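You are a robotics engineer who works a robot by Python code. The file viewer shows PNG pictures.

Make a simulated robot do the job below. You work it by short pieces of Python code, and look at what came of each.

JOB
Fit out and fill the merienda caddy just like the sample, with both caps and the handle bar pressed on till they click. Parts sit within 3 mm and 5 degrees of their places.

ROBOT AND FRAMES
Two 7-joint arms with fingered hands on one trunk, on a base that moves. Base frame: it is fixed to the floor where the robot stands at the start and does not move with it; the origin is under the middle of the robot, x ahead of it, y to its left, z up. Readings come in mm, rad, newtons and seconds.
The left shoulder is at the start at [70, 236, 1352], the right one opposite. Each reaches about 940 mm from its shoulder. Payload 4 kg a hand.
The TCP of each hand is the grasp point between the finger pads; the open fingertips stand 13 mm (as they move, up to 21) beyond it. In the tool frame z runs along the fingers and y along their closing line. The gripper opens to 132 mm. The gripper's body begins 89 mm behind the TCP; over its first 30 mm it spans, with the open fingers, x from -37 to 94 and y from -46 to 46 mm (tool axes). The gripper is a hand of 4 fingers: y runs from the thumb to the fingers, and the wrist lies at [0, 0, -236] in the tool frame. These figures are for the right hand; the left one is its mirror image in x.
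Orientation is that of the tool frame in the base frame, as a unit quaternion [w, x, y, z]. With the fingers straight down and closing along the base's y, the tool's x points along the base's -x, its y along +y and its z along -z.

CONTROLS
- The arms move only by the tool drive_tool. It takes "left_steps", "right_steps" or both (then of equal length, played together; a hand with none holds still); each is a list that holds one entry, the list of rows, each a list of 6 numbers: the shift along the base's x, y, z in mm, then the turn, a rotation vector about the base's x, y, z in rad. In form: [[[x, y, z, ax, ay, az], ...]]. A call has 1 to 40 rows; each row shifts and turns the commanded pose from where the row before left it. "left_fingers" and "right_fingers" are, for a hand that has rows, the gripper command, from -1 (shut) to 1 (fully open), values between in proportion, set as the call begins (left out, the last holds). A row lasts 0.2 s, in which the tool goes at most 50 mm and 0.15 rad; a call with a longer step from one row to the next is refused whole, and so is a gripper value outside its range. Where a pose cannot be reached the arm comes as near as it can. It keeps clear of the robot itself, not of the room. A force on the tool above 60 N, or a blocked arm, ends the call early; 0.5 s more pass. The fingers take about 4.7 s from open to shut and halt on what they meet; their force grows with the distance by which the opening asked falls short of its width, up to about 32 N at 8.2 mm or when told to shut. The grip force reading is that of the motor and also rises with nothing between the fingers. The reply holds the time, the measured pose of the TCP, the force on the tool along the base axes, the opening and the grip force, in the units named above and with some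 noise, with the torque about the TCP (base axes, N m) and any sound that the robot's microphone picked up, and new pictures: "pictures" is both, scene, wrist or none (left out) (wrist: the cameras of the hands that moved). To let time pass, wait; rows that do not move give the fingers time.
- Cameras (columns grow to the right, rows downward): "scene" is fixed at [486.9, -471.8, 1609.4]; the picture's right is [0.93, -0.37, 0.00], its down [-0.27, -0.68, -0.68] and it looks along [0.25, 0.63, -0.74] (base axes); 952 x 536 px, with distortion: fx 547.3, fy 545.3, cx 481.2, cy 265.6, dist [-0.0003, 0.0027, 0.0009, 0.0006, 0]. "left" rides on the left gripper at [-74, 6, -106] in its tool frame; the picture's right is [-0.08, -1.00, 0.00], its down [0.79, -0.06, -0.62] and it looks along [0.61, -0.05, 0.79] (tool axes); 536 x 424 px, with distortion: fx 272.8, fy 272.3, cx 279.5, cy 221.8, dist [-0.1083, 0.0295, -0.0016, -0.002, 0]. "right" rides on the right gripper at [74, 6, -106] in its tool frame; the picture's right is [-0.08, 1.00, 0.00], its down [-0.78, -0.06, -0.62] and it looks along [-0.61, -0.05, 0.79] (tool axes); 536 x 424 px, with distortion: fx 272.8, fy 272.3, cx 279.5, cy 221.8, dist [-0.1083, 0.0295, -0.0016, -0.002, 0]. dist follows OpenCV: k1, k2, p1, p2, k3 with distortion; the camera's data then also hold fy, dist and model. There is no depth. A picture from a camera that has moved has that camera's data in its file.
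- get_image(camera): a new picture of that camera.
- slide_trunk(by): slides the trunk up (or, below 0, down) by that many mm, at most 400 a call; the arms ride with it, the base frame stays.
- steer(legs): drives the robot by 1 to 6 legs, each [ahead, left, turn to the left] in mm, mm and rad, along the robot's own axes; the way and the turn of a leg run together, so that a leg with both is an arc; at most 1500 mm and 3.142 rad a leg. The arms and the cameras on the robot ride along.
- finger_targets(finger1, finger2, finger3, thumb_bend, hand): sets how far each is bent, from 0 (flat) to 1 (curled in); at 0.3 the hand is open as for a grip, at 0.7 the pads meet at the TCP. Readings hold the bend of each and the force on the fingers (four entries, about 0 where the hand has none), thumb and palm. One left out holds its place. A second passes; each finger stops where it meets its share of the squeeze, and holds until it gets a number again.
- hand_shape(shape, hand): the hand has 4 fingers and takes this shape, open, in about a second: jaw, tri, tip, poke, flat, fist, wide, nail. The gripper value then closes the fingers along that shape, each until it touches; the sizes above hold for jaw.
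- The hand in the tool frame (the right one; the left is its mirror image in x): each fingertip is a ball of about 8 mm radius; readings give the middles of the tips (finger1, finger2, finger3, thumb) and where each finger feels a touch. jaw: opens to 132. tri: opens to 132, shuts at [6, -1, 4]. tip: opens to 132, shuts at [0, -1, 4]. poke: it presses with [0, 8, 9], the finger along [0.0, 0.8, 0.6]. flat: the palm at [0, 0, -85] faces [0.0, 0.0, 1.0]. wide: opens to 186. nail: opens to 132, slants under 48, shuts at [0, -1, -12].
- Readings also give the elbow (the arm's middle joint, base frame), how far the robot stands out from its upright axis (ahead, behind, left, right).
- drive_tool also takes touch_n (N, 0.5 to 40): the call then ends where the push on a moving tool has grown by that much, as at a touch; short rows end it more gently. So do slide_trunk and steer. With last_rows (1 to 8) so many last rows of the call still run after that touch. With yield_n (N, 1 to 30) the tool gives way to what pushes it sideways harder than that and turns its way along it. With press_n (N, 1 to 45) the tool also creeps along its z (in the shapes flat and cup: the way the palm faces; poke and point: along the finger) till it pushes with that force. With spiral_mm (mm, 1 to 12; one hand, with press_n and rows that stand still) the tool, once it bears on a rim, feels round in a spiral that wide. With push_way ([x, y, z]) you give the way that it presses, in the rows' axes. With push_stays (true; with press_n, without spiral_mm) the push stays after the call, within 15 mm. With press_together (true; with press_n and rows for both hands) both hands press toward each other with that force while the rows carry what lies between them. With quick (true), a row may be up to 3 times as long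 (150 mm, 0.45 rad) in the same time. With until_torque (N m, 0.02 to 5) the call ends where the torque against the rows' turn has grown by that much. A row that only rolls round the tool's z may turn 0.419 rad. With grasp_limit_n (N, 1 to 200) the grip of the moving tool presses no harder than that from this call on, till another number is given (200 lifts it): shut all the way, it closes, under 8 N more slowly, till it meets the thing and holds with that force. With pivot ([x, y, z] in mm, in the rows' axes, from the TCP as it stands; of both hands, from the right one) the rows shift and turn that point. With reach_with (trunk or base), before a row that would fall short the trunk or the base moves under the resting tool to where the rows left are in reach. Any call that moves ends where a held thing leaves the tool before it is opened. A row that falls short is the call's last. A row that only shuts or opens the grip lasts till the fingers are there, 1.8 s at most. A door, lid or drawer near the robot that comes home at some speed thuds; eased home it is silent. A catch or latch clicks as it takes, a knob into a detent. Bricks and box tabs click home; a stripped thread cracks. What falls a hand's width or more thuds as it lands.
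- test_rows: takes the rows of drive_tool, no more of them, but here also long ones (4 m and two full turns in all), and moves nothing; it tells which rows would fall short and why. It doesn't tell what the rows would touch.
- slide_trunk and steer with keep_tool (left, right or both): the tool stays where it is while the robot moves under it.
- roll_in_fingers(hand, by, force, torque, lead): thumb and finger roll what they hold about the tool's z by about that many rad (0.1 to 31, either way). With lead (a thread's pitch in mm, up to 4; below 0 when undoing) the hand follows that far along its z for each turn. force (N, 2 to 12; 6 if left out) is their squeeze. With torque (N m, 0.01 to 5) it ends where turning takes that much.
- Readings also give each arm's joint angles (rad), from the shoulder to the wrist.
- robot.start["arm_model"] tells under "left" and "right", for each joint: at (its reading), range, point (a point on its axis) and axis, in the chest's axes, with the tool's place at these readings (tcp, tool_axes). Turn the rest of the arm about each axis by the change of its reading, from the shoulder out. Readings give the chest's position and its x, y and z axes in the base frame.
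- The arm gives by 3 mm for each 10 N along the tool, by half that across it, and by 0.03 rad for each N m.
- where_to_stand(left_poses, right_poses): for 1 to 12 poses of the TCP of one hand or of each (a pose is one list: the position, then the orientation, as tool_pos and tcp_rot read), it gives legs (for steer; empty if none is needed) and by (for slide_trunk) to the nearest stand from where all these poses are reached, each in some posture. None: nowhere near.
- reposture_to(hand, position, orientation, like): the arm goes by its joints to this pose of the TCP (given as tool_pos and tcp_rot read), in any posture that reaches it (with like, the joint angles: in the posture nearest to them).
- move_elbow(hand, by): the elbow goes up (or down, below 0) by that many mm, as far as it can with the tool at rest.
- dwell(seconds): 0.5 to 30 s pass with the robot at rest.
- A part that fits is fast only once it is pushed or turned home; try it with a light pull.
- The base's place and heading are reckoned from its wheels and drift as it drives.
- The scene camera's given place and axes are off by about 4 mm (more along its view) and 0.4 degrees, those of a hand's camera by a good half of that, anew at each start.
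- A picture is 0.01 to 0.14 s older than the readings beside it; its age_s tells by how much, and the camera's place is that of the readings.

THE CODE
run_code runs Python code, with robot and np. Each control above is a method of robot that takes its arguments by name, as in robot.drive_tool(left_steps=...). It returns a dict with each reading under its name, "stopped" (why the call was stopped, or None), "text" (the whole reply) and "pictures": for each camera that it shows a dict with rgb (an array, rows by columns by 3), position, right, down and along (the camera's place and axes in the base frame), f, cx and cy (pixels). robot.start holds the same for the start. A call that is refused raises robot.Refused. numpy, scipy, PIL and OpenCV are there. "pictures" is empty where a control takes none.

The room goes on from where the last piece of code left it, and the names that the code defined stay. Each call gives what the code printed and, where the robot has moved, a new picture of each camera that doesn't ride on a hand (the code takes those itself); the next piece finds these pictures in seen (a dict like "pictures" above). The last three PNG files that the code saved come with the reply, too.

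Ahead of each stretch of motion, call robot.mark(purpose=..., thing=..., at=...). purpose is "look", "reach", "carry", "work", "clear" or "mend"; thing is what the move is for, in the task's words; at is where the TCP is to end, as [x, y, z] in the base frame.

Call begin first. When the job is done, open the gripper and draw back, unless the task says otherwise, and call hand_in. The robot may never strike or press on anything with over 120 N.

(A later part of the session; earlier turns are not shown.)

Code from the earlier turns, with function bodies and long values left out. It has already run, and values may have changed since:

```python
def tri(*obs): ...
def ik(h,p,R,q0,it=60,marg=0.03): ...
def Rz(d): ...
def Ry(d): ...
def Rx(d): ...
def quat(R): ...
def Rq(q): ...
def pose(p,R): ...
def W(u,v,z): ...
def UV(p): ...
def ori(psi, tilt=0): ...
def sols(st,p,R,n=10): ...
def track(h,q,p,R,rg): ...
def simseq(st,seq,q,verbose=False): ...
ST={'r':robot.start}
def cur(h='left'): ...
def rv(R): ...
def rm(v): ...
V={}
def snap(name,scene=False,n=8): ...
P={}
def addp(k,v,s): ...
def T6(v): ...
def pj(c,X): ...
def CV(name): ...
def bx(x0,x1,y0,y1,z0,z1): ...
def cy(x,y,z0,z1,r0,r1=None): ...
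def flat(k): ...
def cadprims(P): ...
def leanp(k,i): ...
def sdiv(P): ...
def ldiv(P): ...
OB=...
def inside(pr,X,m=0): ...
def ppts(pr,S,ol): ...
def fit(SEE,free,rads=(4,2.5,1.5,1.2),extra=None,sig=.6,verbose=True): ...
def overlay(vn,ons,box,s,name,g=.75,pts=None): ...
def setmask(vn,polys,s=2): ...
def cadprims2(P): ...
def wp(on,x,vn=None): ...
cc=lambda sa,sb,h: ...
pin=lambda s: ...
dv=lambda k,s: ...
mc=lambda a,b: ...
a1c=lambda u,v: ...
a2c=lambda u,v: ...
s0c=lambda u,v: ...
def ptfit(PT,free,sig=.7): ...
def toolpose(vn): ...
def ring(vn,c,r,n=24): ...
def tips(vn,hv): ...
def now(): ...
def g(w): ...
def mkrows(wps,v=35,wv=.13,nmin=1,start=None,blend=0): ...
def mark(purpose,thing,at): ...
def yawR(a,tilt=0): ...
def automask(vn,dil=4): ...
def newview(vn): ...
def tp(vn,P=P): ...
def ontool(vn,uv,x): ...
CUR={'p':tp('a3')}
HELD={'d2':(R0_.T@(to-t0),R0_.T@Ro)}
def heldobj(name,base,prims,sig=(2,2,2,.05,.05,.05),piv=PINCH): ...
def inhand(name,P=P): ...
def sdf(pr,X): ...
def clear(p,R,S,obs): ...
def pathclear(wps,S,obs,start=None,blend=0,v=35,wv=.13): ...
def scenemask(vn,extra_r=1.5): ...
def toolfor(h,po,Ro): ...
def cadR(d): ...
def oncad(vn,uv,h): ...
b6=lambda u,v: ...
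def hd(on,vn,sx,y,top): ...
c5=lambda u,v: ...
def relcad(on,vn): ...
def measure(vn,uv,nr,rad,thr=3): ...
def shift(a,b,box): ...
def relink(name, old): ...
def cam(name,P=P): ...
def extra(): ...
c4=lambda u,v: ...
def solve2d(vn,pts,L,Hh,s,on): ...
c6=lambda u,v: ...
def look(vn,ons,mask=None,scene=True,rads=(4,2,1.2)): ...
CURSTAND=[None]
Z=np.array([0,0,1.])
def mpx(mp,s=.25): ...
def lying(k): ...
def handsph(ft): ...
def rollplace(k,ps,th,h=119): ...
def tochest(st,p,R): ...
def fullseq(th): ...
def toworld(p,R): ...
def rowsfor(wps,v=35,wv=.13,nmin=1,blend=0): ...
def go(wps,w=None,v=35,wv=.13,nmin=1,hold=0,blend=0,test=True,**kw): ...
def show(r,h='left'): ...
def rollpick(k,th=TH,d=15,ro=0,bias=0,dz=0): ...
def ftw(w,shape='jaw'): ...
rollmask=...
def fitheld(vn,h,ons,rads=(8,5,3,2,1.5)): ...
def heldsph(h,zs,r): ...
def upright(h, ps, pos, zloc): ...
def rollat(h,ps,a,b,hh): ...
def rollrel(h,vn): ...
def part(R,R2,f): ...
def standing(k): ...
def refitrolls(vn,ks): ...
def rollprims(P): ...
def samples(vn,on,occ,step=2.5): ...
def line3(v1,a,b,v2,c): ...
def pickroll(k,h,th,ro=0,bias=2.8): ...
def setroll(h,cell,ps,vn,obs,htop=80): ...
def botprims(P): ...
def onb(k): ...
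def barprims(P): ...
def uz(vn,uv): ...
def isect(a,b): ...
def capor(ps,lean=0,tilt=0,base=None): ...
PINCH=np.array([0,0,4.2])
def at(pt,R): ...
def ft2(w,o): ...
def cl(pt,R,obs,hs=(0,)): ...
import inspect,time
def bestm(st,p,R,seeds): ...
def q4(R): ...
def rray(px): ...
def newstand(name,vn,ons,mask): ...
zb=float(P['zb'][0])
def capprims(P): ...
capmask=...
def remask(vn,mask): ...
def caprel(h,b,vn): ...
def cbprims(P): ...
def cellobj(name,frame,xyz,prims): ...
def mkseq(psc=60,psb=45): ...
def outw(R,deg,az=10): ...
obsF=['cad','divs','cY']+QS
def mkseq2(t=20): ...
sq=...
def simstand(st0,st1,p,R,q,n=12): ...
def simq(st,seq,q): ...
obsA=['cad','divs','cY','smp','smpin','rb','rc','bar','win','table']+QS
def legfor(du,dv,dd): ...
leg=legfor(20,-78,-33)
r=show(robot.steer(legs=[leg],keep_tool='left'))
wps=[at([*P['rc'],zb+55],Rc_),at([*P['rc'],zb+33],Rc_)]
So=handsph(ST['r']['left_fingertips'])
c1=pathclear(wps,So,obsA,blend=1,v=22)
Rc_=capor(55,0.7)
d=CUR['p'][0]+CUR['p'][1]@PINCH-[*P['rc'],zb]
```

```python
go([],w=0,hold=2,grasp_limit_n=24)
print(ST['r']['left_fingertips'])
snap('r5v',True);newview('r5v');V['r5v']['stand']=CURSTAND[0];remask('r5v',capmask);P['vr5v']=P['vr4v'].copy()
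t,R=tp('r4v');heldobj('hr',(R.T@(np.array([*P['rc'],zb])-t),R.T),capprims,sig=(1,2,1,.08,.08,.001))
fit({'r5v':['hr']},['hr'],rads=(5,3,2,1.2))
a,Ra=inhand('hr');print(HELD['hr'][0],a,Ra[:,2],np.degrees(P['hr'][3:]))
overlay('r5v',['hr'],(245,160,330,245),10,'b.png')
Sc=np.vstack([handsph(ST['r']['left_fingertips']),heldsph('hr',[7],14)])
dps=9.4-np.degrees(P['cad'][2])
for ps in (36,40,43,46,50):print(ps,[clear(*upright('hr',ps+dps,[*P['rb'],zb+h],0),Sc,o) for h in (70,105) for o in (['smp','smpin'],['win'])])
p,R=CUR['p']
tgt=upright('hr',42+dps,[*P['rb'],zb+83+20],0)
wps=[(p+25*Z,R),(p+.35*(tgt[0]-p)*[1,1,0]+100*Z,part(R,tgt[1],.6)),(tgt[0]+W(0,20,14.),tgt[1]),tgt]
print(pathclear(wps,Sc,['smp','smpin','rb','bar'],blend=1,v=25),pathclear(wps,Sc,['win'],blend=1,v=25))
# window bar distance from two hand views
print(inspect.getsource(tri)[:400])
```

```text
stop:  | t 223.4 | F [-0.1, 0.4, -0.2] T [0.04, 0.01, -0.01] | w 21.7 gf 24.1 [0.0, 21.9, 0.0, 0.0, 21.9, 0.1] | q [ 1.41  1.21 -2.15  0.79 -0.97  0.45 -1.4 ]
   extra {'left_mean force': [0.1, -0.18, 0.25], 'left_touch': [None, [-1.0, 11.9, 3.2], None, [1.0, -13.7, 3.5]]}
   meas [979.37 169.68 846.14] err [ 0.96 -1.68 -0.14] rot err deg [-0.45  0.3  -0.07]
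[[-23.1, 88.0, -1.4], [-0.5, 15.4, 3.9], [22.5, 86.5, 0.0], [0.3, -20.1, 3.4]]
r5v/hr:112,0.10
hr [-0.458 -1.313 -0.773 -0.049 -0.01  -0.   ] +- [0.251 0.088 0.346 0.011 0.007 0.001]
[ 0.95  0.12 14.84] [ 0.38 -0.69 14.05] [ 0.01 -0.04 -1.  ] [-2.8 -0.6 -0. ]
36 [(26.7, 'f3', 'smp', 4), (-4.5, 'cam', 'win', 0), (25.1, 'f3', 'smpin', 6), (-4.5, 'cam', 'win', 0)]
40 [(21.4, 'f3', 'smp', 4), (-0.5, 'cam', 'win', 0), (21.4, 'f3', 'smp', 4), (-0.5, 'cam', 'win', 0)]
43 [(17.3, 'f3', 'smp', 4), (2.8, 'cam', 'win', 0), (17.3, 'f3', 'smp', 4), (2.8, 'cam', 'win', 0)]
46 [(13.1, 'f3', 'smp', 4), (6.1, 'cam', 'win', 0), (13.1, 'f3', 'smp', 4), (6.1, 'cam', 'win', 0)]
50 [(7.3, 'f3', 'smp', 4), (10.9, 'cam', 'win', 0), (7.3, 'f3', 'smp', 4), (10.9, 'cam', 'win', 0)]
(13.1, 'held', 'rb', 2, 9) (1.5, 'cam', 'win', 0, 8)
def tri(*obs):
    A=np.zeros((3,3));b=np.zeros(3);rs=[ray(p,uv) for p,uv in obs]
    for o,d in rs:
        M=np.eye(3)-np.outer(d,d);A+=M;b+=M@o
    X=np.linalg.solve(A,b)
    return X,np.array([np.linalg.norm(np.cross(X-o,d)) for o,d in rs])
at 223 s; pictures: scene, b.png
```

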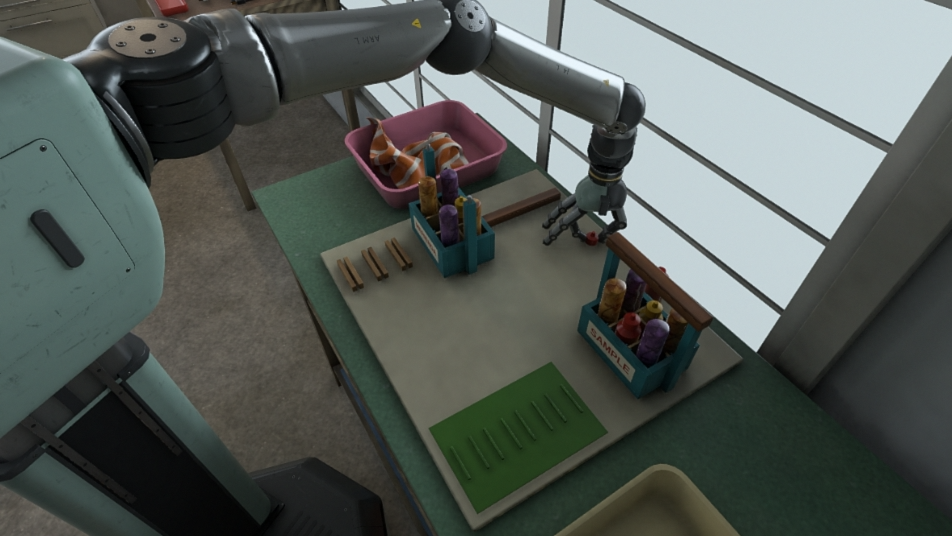

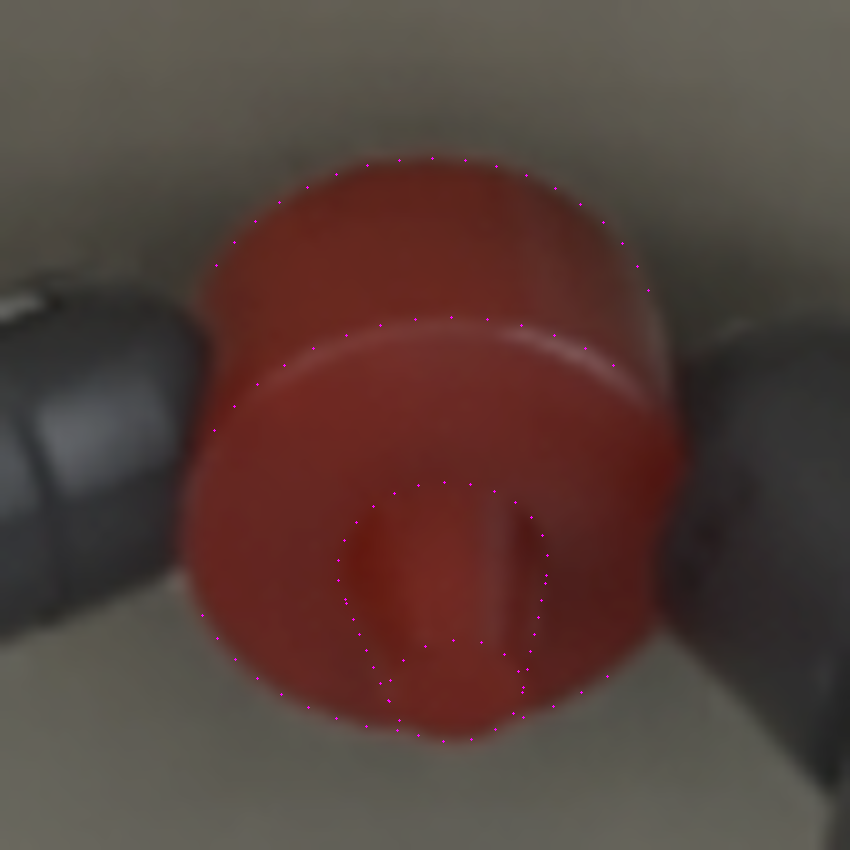

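```python
us=[]
for a_,b_ in [((418,63),(826,243)),((75,73.5),(550,131))]:
    X,e=tri((CV('h1v'),a_),(CV('Sh1v'),b_));print(UV(X),e);us.append(UV(X)[0])
assert min(us)>1088
mark('carry','red cap',tgt[0]-28*Z)
go(wps,blend=1,v=25)
RL=['smp','-smpin','mat']
look('r6v',RL+['rb','-hr'],capmask,rads=(8,5,3,2,1.2))
overlay('r6v',RL+['rb','hr'],(0,0,536,424),2,'a.png')
fit({'r6v':RL+['rb','hr'],'Sr6v':['rb','hr','-smp','-smpin'],'r1v':['rb'],'r0':['rb']},['vr6v','rb','hr'],rads=(3,2,1.5,1.2));CUR['p']=tp('r6v')
caprel('hr','rb','r6v')
overlay('r6v',['rb','hr'],(225,95,345,245),7,'b.png')
overlay('Sr6v',['rb','hr','-smpin'],(630,230,700,310),12,'c.png')
```

```text
[1131.57 -307.05  955.05] [62.4 62.4]
[1123.37  326.1   865.6 ] [3.1 3.1]
stop:  | t 226.0 | F [0.2, 0.0, 0.6] T [0.01, -0.04, 0.0] | w 21.7 gf 23.9 [0.1, 22.0, 0.0, 0.0, 21.7, 0.0] | q [ 1.64  0.98 -2.09  0.75 -1.22  0.37 -1.53]
   extra {'left_touch': [None, [-1.0, 11.0, 2.7], None, [0.9, -14.0, 2.6]]}
   meas [1001.7    -5.12  948.1 ] err [-0.94 -1.56 -0.35] rot err deg [-0.45  0.23 -0.02]
r6v/smp:203,0.25 r6v/mat:6,1.12 r6v/rb:194,0.15
vr6v [ 0.688  0.597 -1.807 -0.003 -0.003 -0.002] +- [0.105 0.126 0.259 0.001 0.001 0.001]
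   vision-cmd [-0.23 -1.54 -1.49] [-0.61  0.07 -0.14]
r6v/smp:205,0.24 r6v/mat:6,0.77 r6v/rb:197,0.16 r6v/hr:124,0.30 Sr6v/rb:11,0.18 Sr6v/hr:44,0.27 r1v/rb:182,0.38 r0/rb:173,0.34
vr6v [ 0.664  0.233 -1.866 -0.002 -0.003 -0.004] +- [0.129 0.149 0.242 0.001 0.001 0.001]
rb [1003.258   -4.977] +- [0.074 0.101]
hr [-0.022 -1.277 -0.405 -0.048 -0.051 -0.   ] +- [0.189 0.08  0.259 0.009 0.009 0.001]
cap rel bottle [ -0.25  -1.74 101.06] tilt [-1.43 -1.25]
at 226 s; pictures: scene, a.png, b.png, c.png
```

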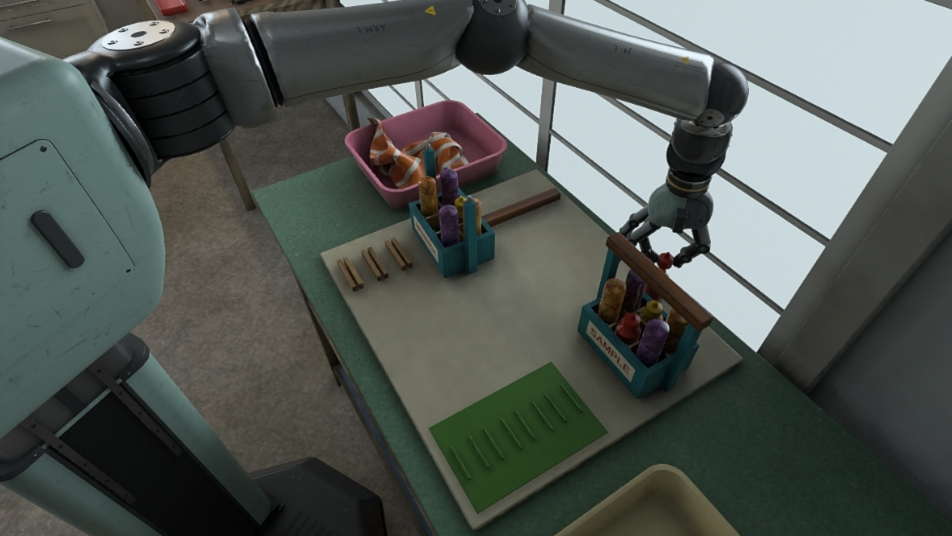

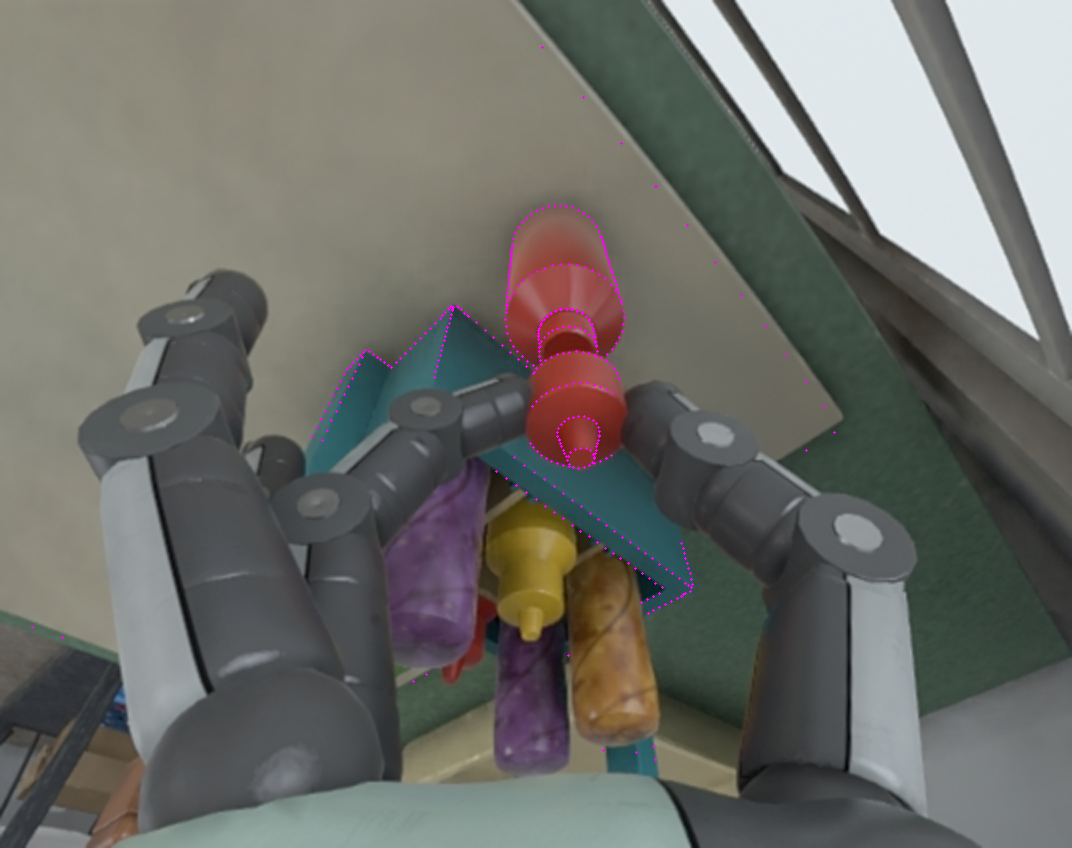

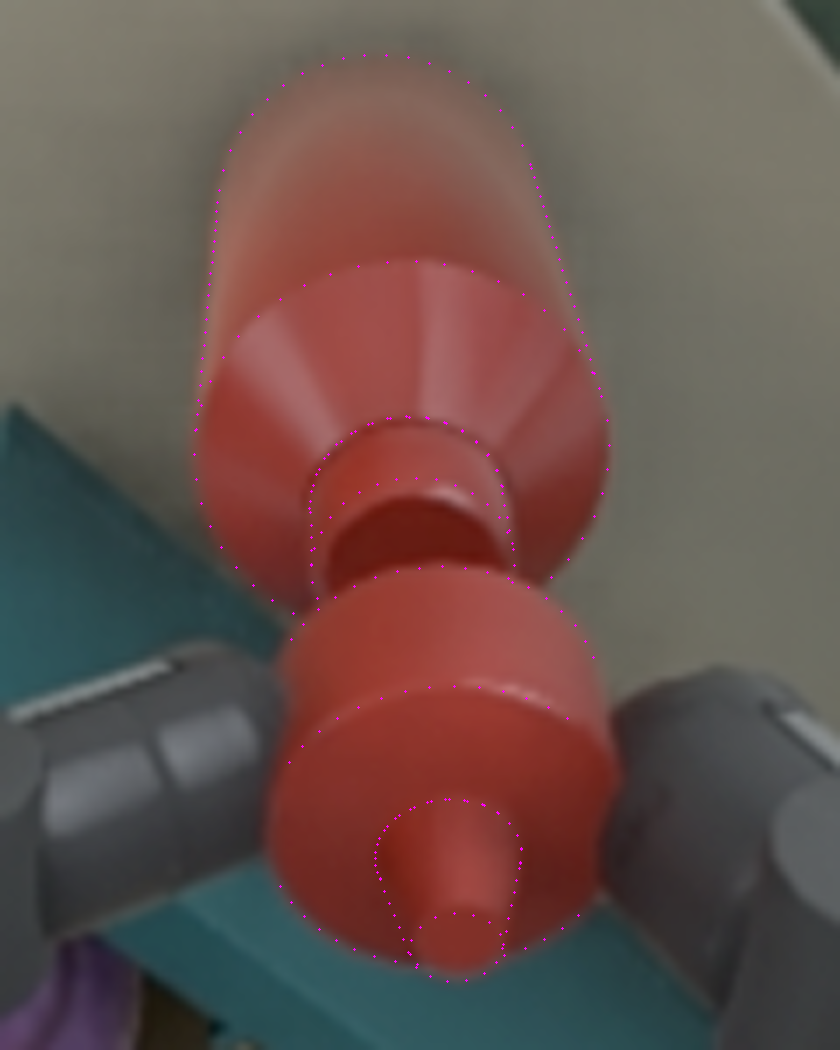

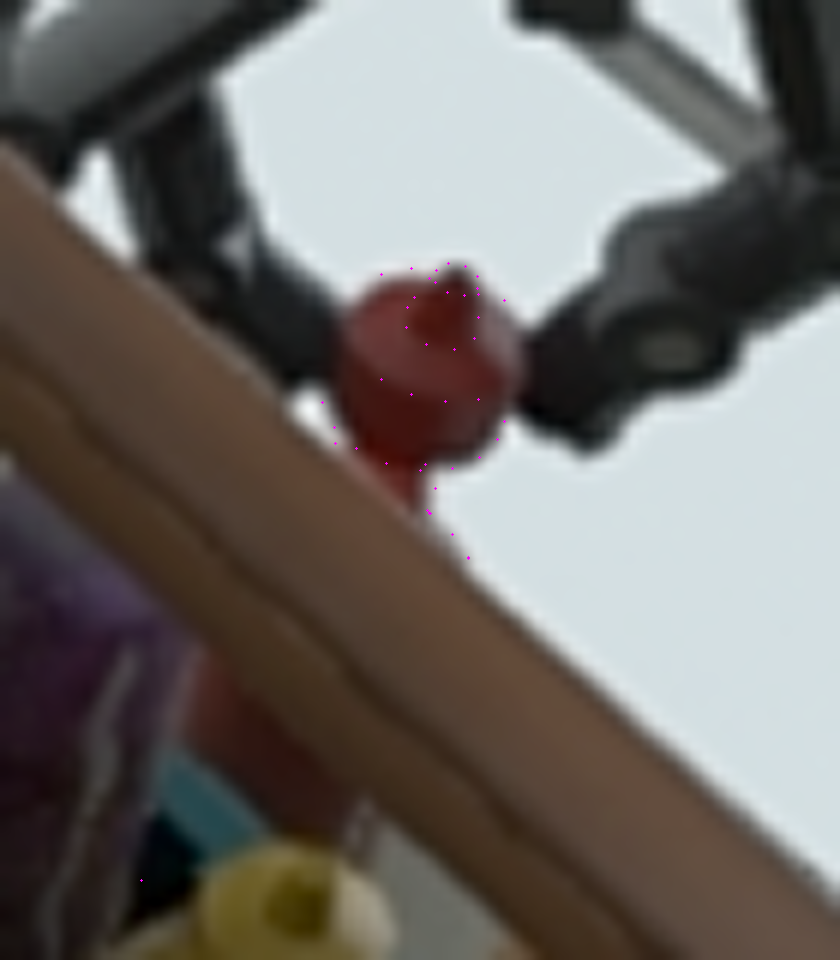

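```python
fit({'r5v':['hr'],'r6v':['hr']},['hr'],rads=(3,2,1.2));caprel('hr','rb','r6v')
psr=42+dps
go([upright('hr',psr,[*P['rb'],zb+83+10],0),upright('hr',psr,[*P['rb'],zb+83+5.5],0)],v=6)
look('r7v',RL+['rb','-hr'],capmask,rads=(5,3,2,1.2))
caprel('hr','rb','r7v')
overlay('r7v',['rb','hr'],(225,95,345,245),7,'b.png')
```

```text
r5v/hr:115,0.14 r6v/hr:128,0.16
hr [-0.589 -1.265 -0.942 -0.049 -0.015 -0.   ] +- [0.178 0.058 0.245 0.006 0.005 0.001]
cap rel bottle [ -0.15  -1.56 101.62] tilt [-0.09  0.35]
stop:  | t 227.1 | F [-0.1, -0.4, 0.0] T [-0.01, 0.01, 0.0] | w 21.7 gf 23.9 [0.0, 21.9, 0.1, 0.0, 21.8, 0.0] | q [ 1.6   0.95 -2.1   0.7  -1.2   0.4  -1.53]
   extra {'left_touch': [None, [-1.0, 11.3, 3.4], None, [1.0, -13.8, 3.2]]}
   meas [1002.75   -5.61  934.18] err [ 0.19 -1.62  0.39] rot err deg [0.17 0.4  0.16]
r7v/smp:201,0.25 r7v/mat:2,0.33 r7v/rb:166,0.12
vr7v [ 1.053  0.46  -0.6   -0.002 -0.002 -0.002] +- [0.1   0.113 0.236 0.001 0.001 0.001]
   vision-cmd [ 1.2  -1.25 -0.77] [0.08 0.29 0.05]
cap rel bottle [ 1.13 -1.23 87.72] tilt [ 0.29 -0.08]
at 227 s; pictures: scene, b.png
```

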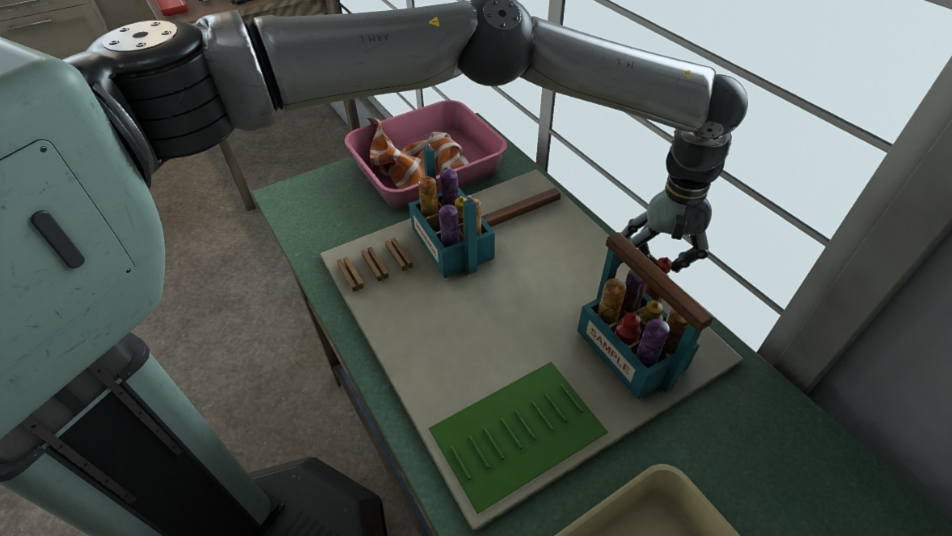

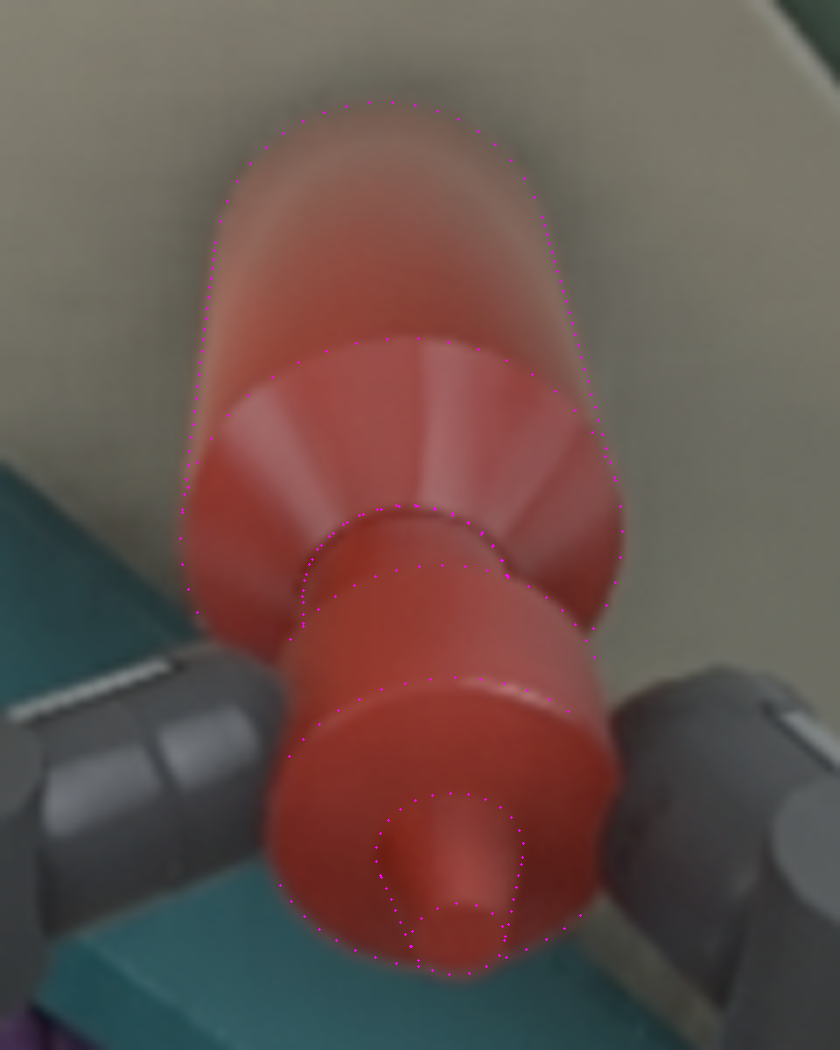

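```python
aim=np.array([*P['rb'],zb]);Rk=CUR['p'][1];a,Ra=inhand('hr')
go([(aim+85.8*Z-Rk@a,Rk)],v=2,touch_n=2.5)
look('r8v',RL+['rb','-hr'],capmask,rads=(5,3,2,1.2));caprel('hr','rb','r8v')
d=OB['hr'][0](P,'r8v')[0]-aim
if np.hypot(*d[:2])<1.2:
    p,R=CUR['p'];c=-.6*d*[1,1,0]
    go([(p+c-2*Z,R),(p+c-(d[2]-72)*Z,R)],v=2,touch_n=2.5)
    look('r9v',RL+['-rb','-hr'],capmask,rads=(5,3,2,1.2))
    relink('hr2','hr');addp('rb2',P['rb'],[3,3]);OB['rb2']=(lambda P,vn:(np.array([*P['rb2'],P['zb'][0]]),np.eye(3)),botprims)
    fit({'r9v':['rb2','hr2']},['rb2','hr2'],rads=(3,2,1.5,1.2))
    caprel('hr2','rb2','r9v')
    overlay('r9v',['rb2','hr2'],(225,95,345,245),7,'b.png')
```

```text
stop:  | t 227.8 | F [-0.1, 0.0, -0.6] T [0.04, -0.01, -0.03] | w 21.7 gf 23.8 [0.0, 22.1, 0.0, 0.0, 21.8, 0.0] | q [ 1.59  0.96 -2.09  0.71 -1.2   0.4  -1.53]
   extra {'left_touch': [None, [-0.7, 11.8, 3.1], None, [1.4, -14.1, 3.6]]}
   meas [1002.39   -3.63  931.76] err [-0.24  0.37  0.67] rot err deg [0.04 0.15 0.2 ]
r8v/smp:203,0.26 r8v/mat:4,0.72 r8v/rb:159,0.13
vr8v [ 0.502  0.708 -0.667 -0.002 -0.003 -0.004] +- [0.1   0.115 0.236 0.001 0.001 0.001]
   vision-cmd [0.49 0.48 0.23] [-0.05 -0.01 -0.01]
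cap rel bottle [ 0.5   0.46 86.03] tilt [ 0.28 -0.03]
stop: stopped in row 8 (left hand): the force on the tool changed by as much as was asked; the commanded pose now lies on the row's line, as far along as the tool got | t 230.0 | F [0.3, -0.3, 1.5] T [-0.03, 0.02, 0.03] | w 21.9 gf 23.8 [0.0, 22.7, 0.1, 0.1, 23.1, 0.0] | q [ 1.57  0.95 -2.09  0.71 -1.18  0.4  -1.52]
   extra {'left_touch': [None, [-1.8, 11.5, 3.4], None, [0.4, -13.6, 2.0]]}
   meas [1002.8    -3.18  921.52] err [-0.03  0.62  4.22] rot err deg [ 0.08 -0.01  0.2 ]
r9v/smp:198,0.28 r9v/mat:4,1.55
vr9v [-1.532  0.319 -0.779 -0.001 -0.001 -0.004] +- [0.241 0.205 0.325 0.002 0.002 0.001]
   vision-cmd [-0.2  -0.36 -0.51] [-0.04 -0.08 -0.25]
r9v/rb2:121,0.19 r9v/hr2:110,0.35
rb2 [1003.22    -5.245] +- [0.07  0.083]
hr2 [ 0.615  0.073  0.28   0.013 -0.035  0.002] +- [0.406 0.116 0.508 0.01  0.01  0.03 ]
cap rel bottle [-0.11  0.47 75.45] tilt [-1.65 -1.19]
at 230 s; pictures: scene, b.png
```

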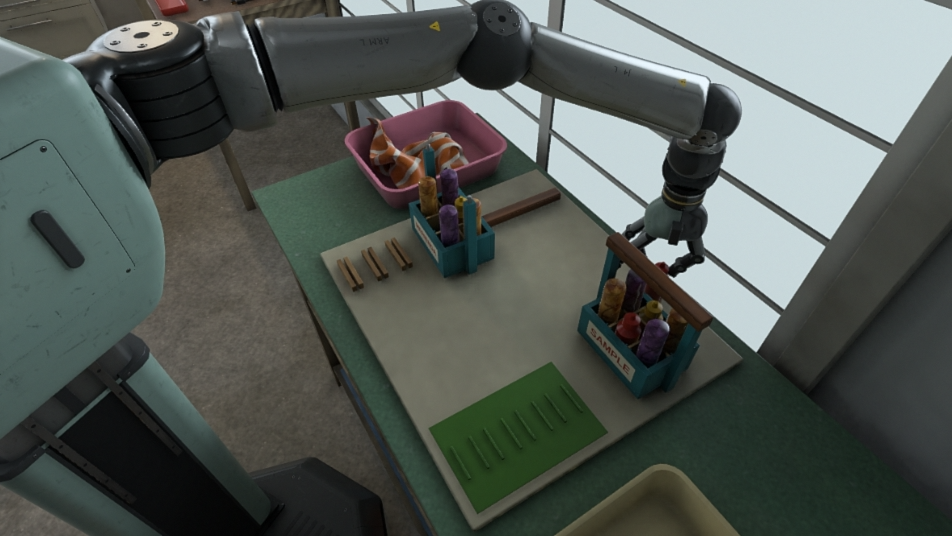

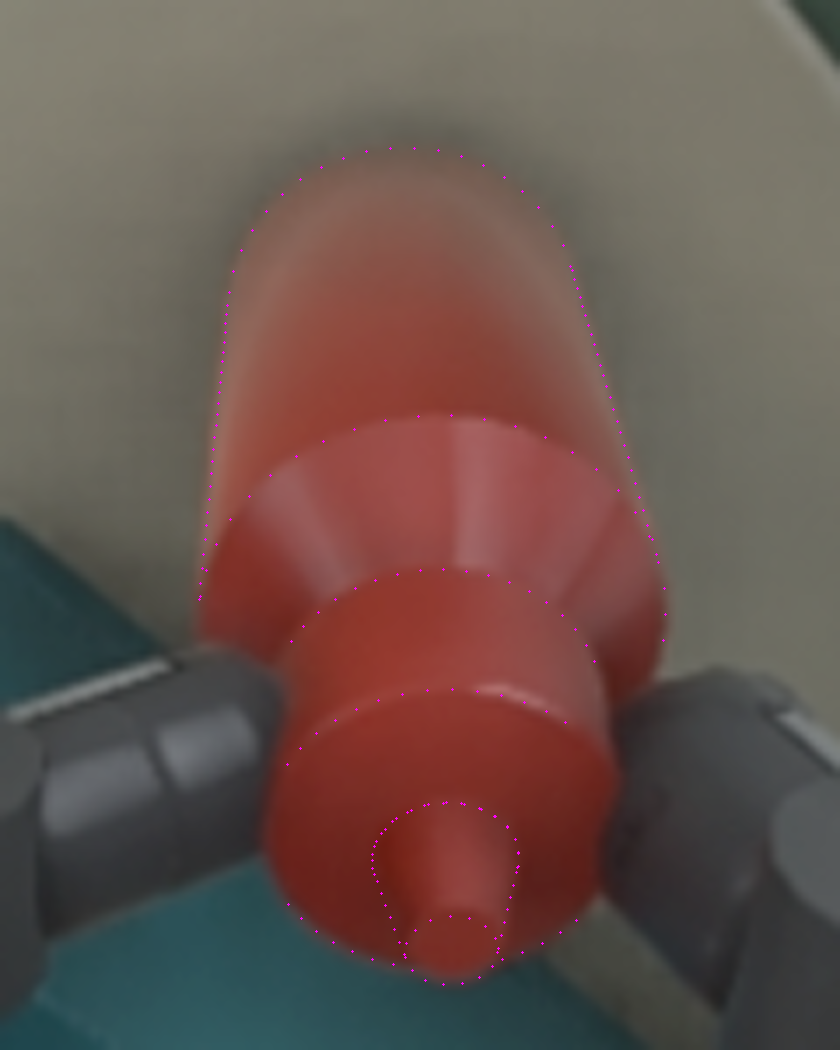

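```python
p,R=CUR['p'];pr9=(p.copy(),R.copy())
mark('work','red cap',p-3*Z)
r=go([(p-7*Z,R)],v=1.2,touch_n=22)
snap('r10',True);newview('r10');V['r10']['stand']=CURSTAND[0];remask('r10',capmask)
fit({'r10':RL+['rb2','-hr']},['vr10'],rads=(4,2,1.2))
relink('hr3','hr')
fit({'r10':['rb2','hr3']},['hr3'],rads=(3,2,1.5,1.2))
caprel('hr3','rb2','r10');print(tp('r10')[0]-pr9[0])
overlay('r10',['rb2','hr3'],(225,95,345,245),7,'b.png')
```

```text
stop:  | t 231.5 | F [0.0, -0.3, 6.5] T [0.04, 0.02, 0.02] | w 22.2 gf 24.0 [0.1, 22.2, 0.0, 0.1, 22.6, 0.0] | q [ 1.55  0.94 -2.09  0.68 -1.17  0.41 -1.52]
   extra {'left_touch': [None, [-0.8, 11.3, 3.7], None, [1.0, -12.9, 1.1]], 'heard': 'snap'}
   meas [1002.76   -2.62  917.38] err [0.16 0.92 3.37] rot err deg [0.1  0.07 0.26]
r10/smp:192,0.23 r10/mat:6,0.62 r10/rb2:118,0.14
vr10 [ 0.145 -0.096 -0.939 -0.003 -0.001 -0.003] +- [0.1   0.114 0.221 0.001 0.001 0.001]
r10/rb2:118,0.14 r10/hr3:122,0.28
hr3 [ 0.501  0.1   -2.687  0.067 -0.003  0.   ] +- [0.321 0.1   0.409 0.011 0.008 0.03 ]
cap rel bottle [ 0.1   0.5  74.44] tilt [-2.92  2.24]
[ 0.01  0.4  -4.04]
at 232 s; pictures: scene, b.png
```

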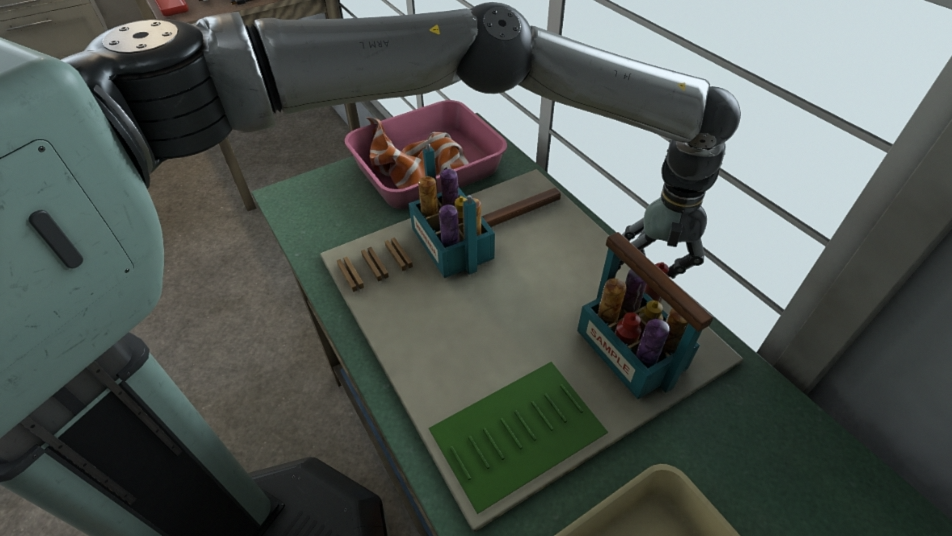

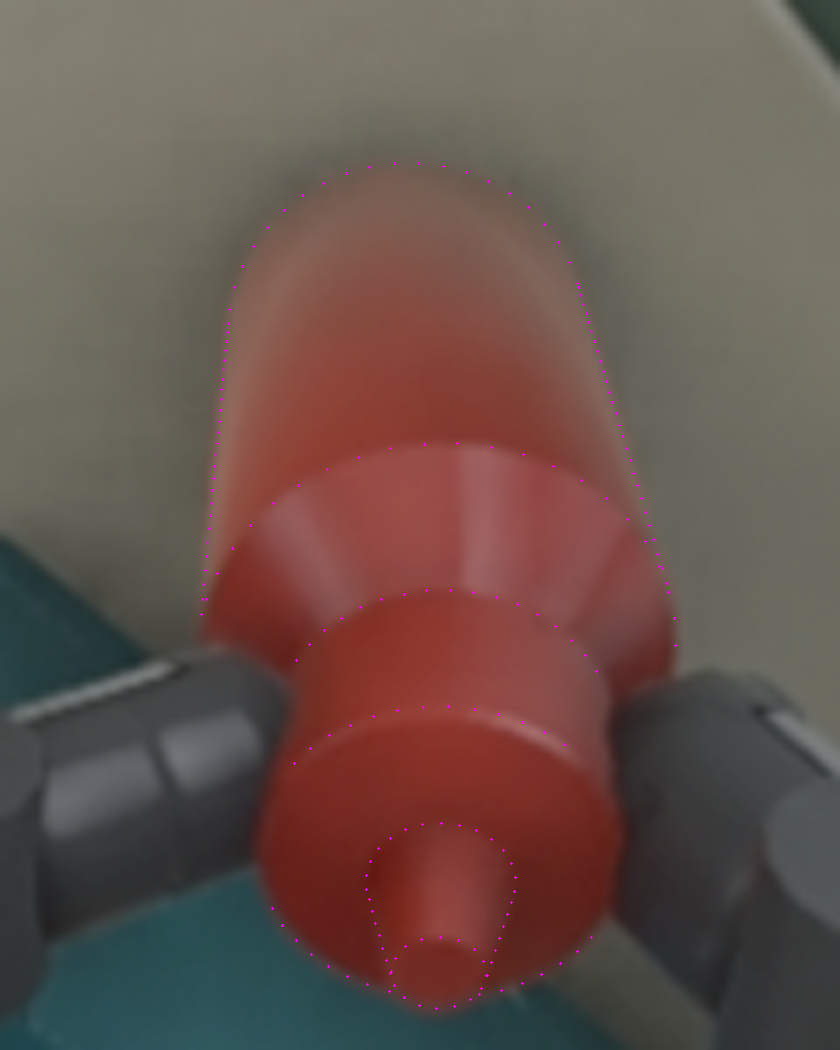

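```python
t,R=tp('r10');heldobj('br',(R.T@(np.array([*P['rb2'],zb])-t),R.T),cbprims,sig=(1,1,2,.06,.06,.001))
heldobj('brb',(R.T@(np.array([*P['rb2'],zb])-t),R.T),botprims,sig=(1,1,2,.06,.06,.001))
mark('carry','red bottle',wp('cad',[-23.3,0,99]))
go([(pr9[0]+np.array([0,0,25.]),pr9[1])],v=12,hold=2)
look('r11',RL+['-br'],capmask,rads=(6,4,2,1.2))
relink('hr4','hr3')
fit({'r11':['brb','hr4']},['brb','hr4'],rads=(8,5,3,2,1.5,1.2))
for h in ('brb','hr4'):a,Ra=inhand(h);print(h,a,a+Ra@[0,0,74],np.degrees(Ra[:2,2]))
P['br']=P['brb'].copy()
fit({'r11':['br']},['br'],rads=(3,2,1.5,1.2))
t,R=OB['br'][0](P,'r11');print(t-[*P['rb2'],zb],np.degrees(R[:2,2]),inhand('br')[0])
overlay('r11',['br'],(225,95,345,245),7,'b.png')
overlay('r11',['brb','hr4'],(225,95,345,245),7,'a.png')
overlay('Sr11',['br','-smpin'],(630,230,700,310),12,'c.png')
```

```text
stop:  | t 232.7 | F [-0.3, -0.3, -0.7] T [-0.02, 0.02, -0.04] | w 22.1 gf 24.0 [0.0, 22.4, 0.0, 0.0, 22.4, 0.1] | q [ 1.63  0.97 -2.09  0.73 -1.23  0.38 -1.54]
   extra {'left_mean force': [0.12, 0.11, -0.34], 'left_touch': [None, [0.0, 11.2, 3.0], None, [1.2, -12.8, 0.9]]}
   meas [1001.93   -3.2   945.89] err [-0.66  0.34 -0.12] rot err deg [0.08 0.21 0.21]
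r11/smp:200,0.21 r11/mat:4,1.05
vr11 [ 1.034 -0.132 -0.668 -0.001 -0.003 -0.003] +- [0.255 0.231 0.376 0.002 0.002 0.001]
   vision-cmd [ 0.35  0.35 -0.34] [0.02 0.05 0.06]
r11/brb:117,0.10 r11/hr4:126,0.15
brb [ 0.224  0.591  0.696  0.097 -0.008  0.   ] +- [0.298 0.117 0.646 0.003 0.004 0.001]
hr4 [ 0.125 -0.168  0.66   0.038 -0.008  0.001] +- [0.336 0.1   0.401 0.008 0.008 0.03 ]
brb [-0.19 -6.15 86.  ] [ 1.29 -1.49 12.16] [1.14 3.61]
hr4 [ 0.75 -1.6  11.77] [  2.32   3.45 -62.04] [1.22 3.91]
r11/br:246,0.15
br [ 0.185  0.555  0.589  0.097 -0.008  0.   ] +- [0.201 0.053 0.27  0.001 0.003 0.001]
[ 6.29 -4.11 28.59] [-4.59  3.  ] [-0.23 -6.14 85.89]
at 233 s; pictures: scene, b.png, a.png, c.png
```

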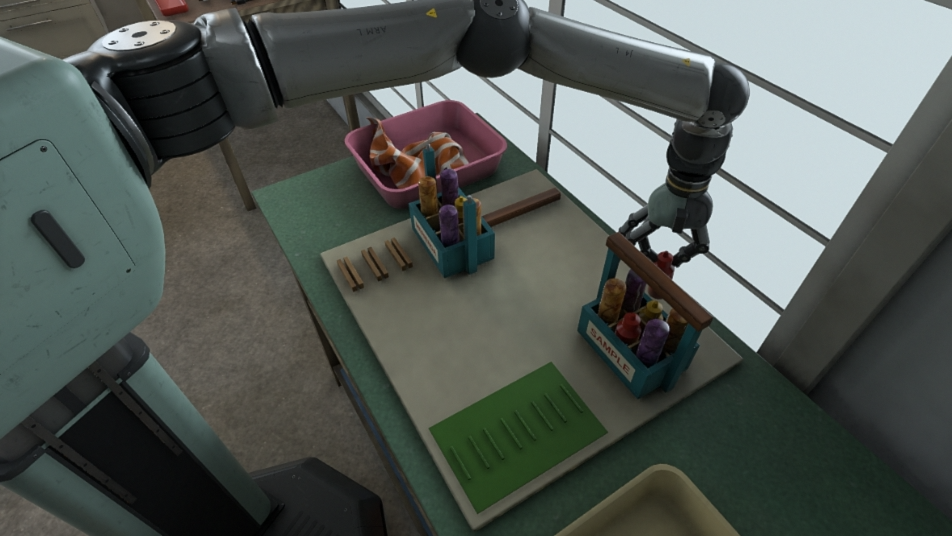

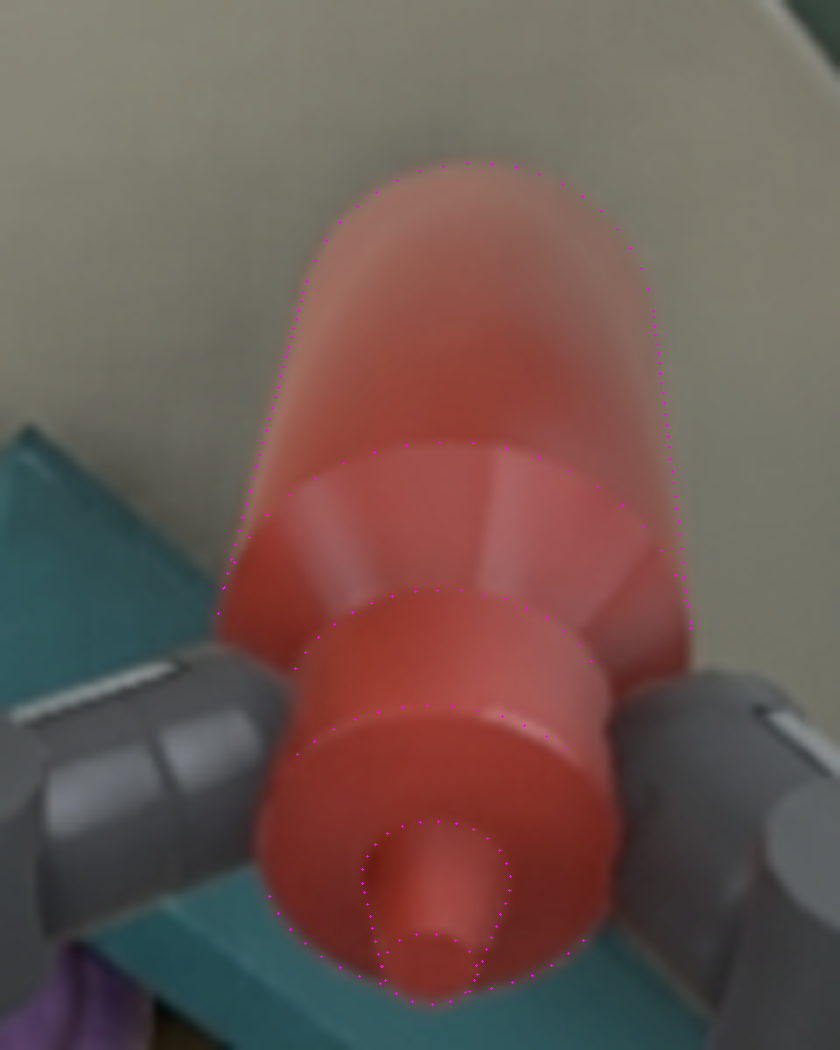

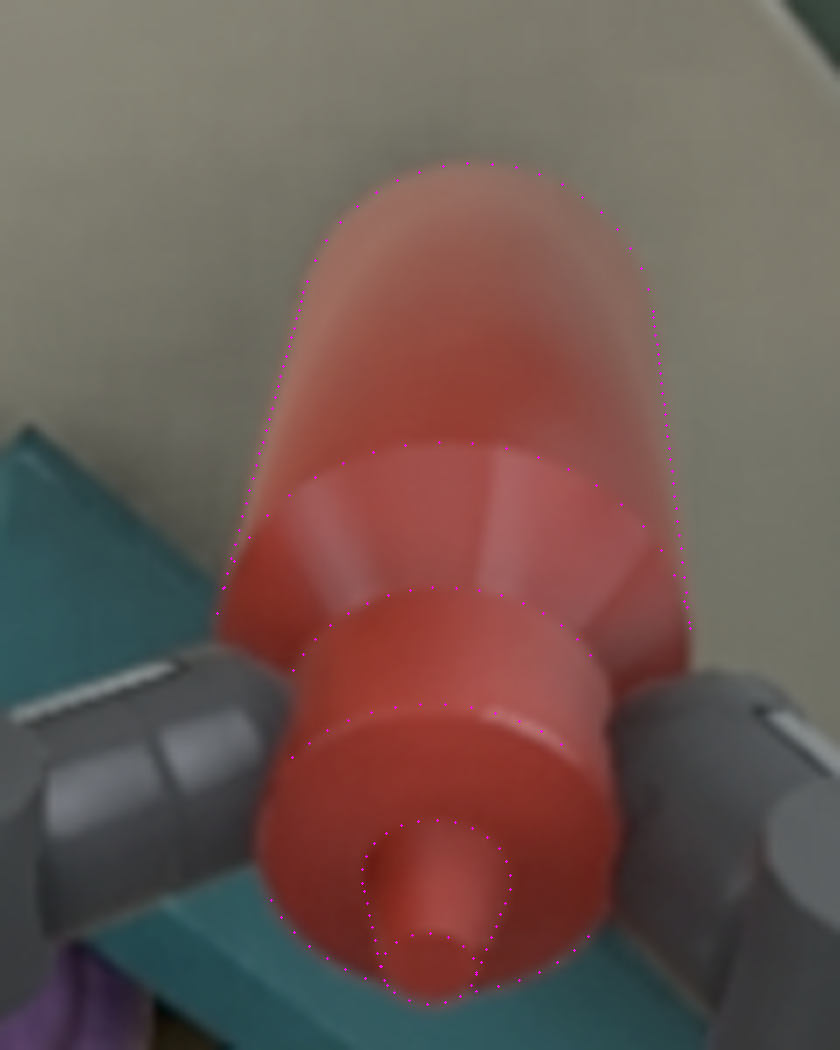

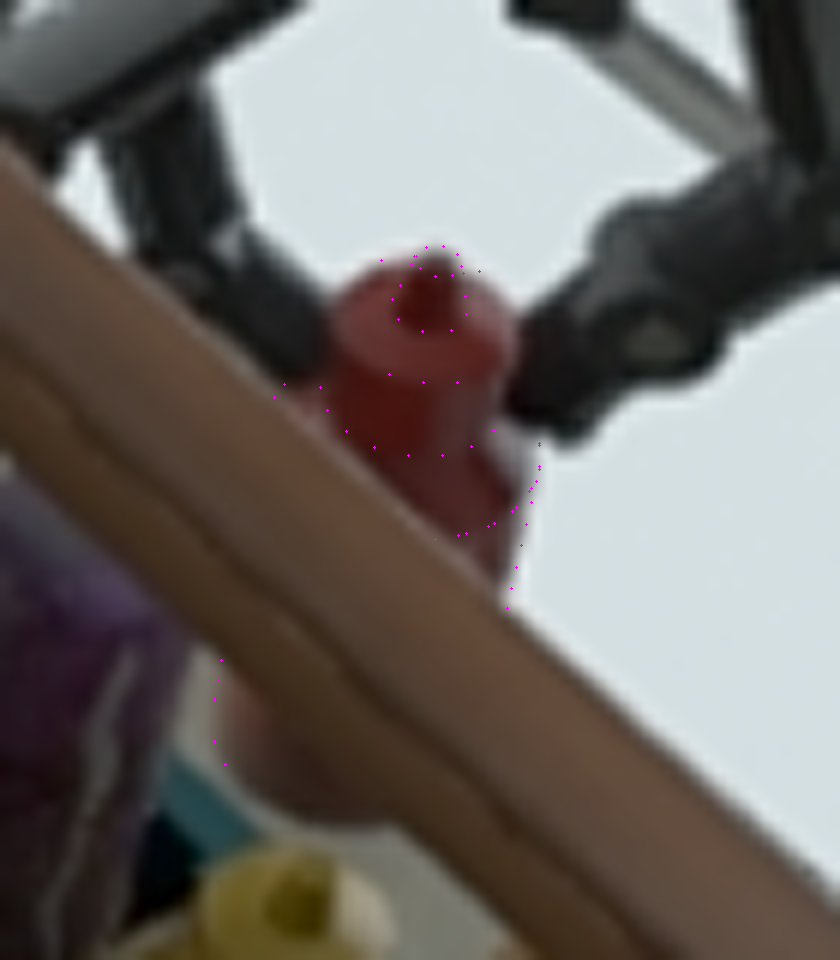

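```python
ft=np.array(ST['r']['left_fingertips']);print(ft)
Sc=handsph(ft);So28=handsph(ft2(28,(100,-10)));Sb=heldsph('br',[12,30,50],19)
P['cY']=np.array([24.0,-.9,13.2])
def clall(p,R,S,obs,thr=9):
    out=[]
    for o in obs:
        for k in range(7):
            c=clear(p,R,S[S[:,4]==k],[o])
            if c[0]<thr:out.append(c)
    return sorted(out)
for ps in (56,60,62,64,66,68,72,80,90,108,112,116,120):
    T=upright('br',ps,wp('cad',[-23.4,0,13.2]),0)
    print(ps,clall(*T,Sc,obsF,7),'|',clall(*T,So28,obsF,7))
```

```text
[[-23.4  77.4   3.5]
 [ -0.5  15.4   3.9]
 [ 22.6  76.4   4.3]
 [ -0.1 -18.3   1.5]]
56 [(0.3, 'thumb', 'qRR', 1), (5.1, 'thumb', 'divs', 3), (6.9, 'thumb', 'cY', 2)] | [(-0.6, 'thumb', 'qRR', 0), (1.9, 'thumb', 'divs', 3), (4.9, 'thumb', 'cY', 2)]
60 [(2.6, 'thumb', 'qRR', 1), (4.9, 'thumb', 'divs', 3), (5.7, 'thumb', 'cY', 2)] | [(1.6, 'thumb', 'qRR', 0), (1.8, 'thumb', 'divs', 3), (3.3, 'thumb', 'cY', 2)]
62 [(3.8, 'thumb', 'qRR', 1), (4.8, 'thumb', 'divs', 3), (5.1, 'thumb', 'cY', 2)] | [(1.7, 'thumb', 'divs', 3), (2.5, 'thumb', 'cY', 2), (2.8, 'thumb', 'qRR', 0)]
64 [(4.5, 'thumb', 'cY', 2), (4.7, 'thumb', 'divs', 3), (5.1, 'thumb', 'qRR', 0), (5.8, 'cam', 'cad', 6)] | [(1.7, 'thumb', 'divs', 3), (1.8, 'thumb', 'cY', 2), (4.1, 'thumb', 'qRR', 0), (5.8, 'cam', 'cad', 6)]
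66 [(4.0, 'thumb', 'cY', 2), (4.6, 'cam', 'cad', 6), (4.6, 'thumb', 'divs', 3), (6.3, 'thumb', 'qRR', 0)] | [(1.2, 'thumb', 'cY', 2), (1.7, 'thumb', 'divs', 3), (4.6, 'cam', 'cad', 6), (5.4, 'thumb', 'qRR', 0)]
68 [(3.6, 'thumb', 'cY', 2), (4.1, 'cam', 'cad', 6), (4.6, 'thumb', 'divs', 3)] | [(0.6, 'thumb', 'cY', 2), (1.7, 'thumb', 'divs', 3), (4.1, 'cam', 'cad', 6), (6.8, 'thumb', 'qRR', 0)]
72 [(2.8, 'thumb', 'cY', 2), (4.0, 'cam', 'cad', 6), (4.5, 'thumb', 'divs', 3)] | [(-0.5, 'thumb', 'cY', 2), (1.7, 'thumb', 'divs', 3), (4.0, 'cam', 'cad', 6)]
80 [(1.9, 'thumb', 'cY', 2), (3.3, 'cam', 'cad', 6), (4.3, 'thumb', 'divs', 3)] | [(-1.8, 'thumb', 'cY', 2), (1.7, 'thumb', 'divs', 3), (3.3, 'cam', 'cad', 6)]
90 [(1.9, 'thumb', 'cY', 2), (4.3, 'thumb', 'divs', 3)] | [(-1.9, 'thumb', 'cY', 2), (1.7, 'thumb', 'divs', 3)]
108 [(3.9, 'thumb', 'qRL', 0), (4.8, 'thumb', 'divs', 3), (5.1, 'thumb', 'cY', 2)] | [(1.7, 'thumb', 'divs', 3), (2.2, 'thumb', 'cY', 2), (3.3, 'thumb', 'qRL', 0)]
112 [(1.6, 'thumb', 'qRL', 0), (5.0, 'thumb', 'divs', 3), (6.3, 'thumb', 'cY', 2)] | [(0.8, 'thumb', 'qRL', 0), (1.8, 'thumb', 'divs', 3), (3.6, 'thumb', 'cY', 2)]
116 [(-0.6, 'thumb', 'qRL', 1), (5.2, 'thumb', 'divs', 3)] | [(-1.4, 'thumb', 'qRL', 0), (1.9, 'thumb', 'divs', 3), (5.3, 'thumb', 'cY', 2)]
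120 [(-2.4, 'thumb', 'qRL', 1), (5.5, 'thumb', 'divs', 3)] | [(-3.4, 'thumb', 'qRL', 1), (2.1, 'thumb', 'divs', 3)]
at 233 s; pictures: none, as the robot has not moved
```

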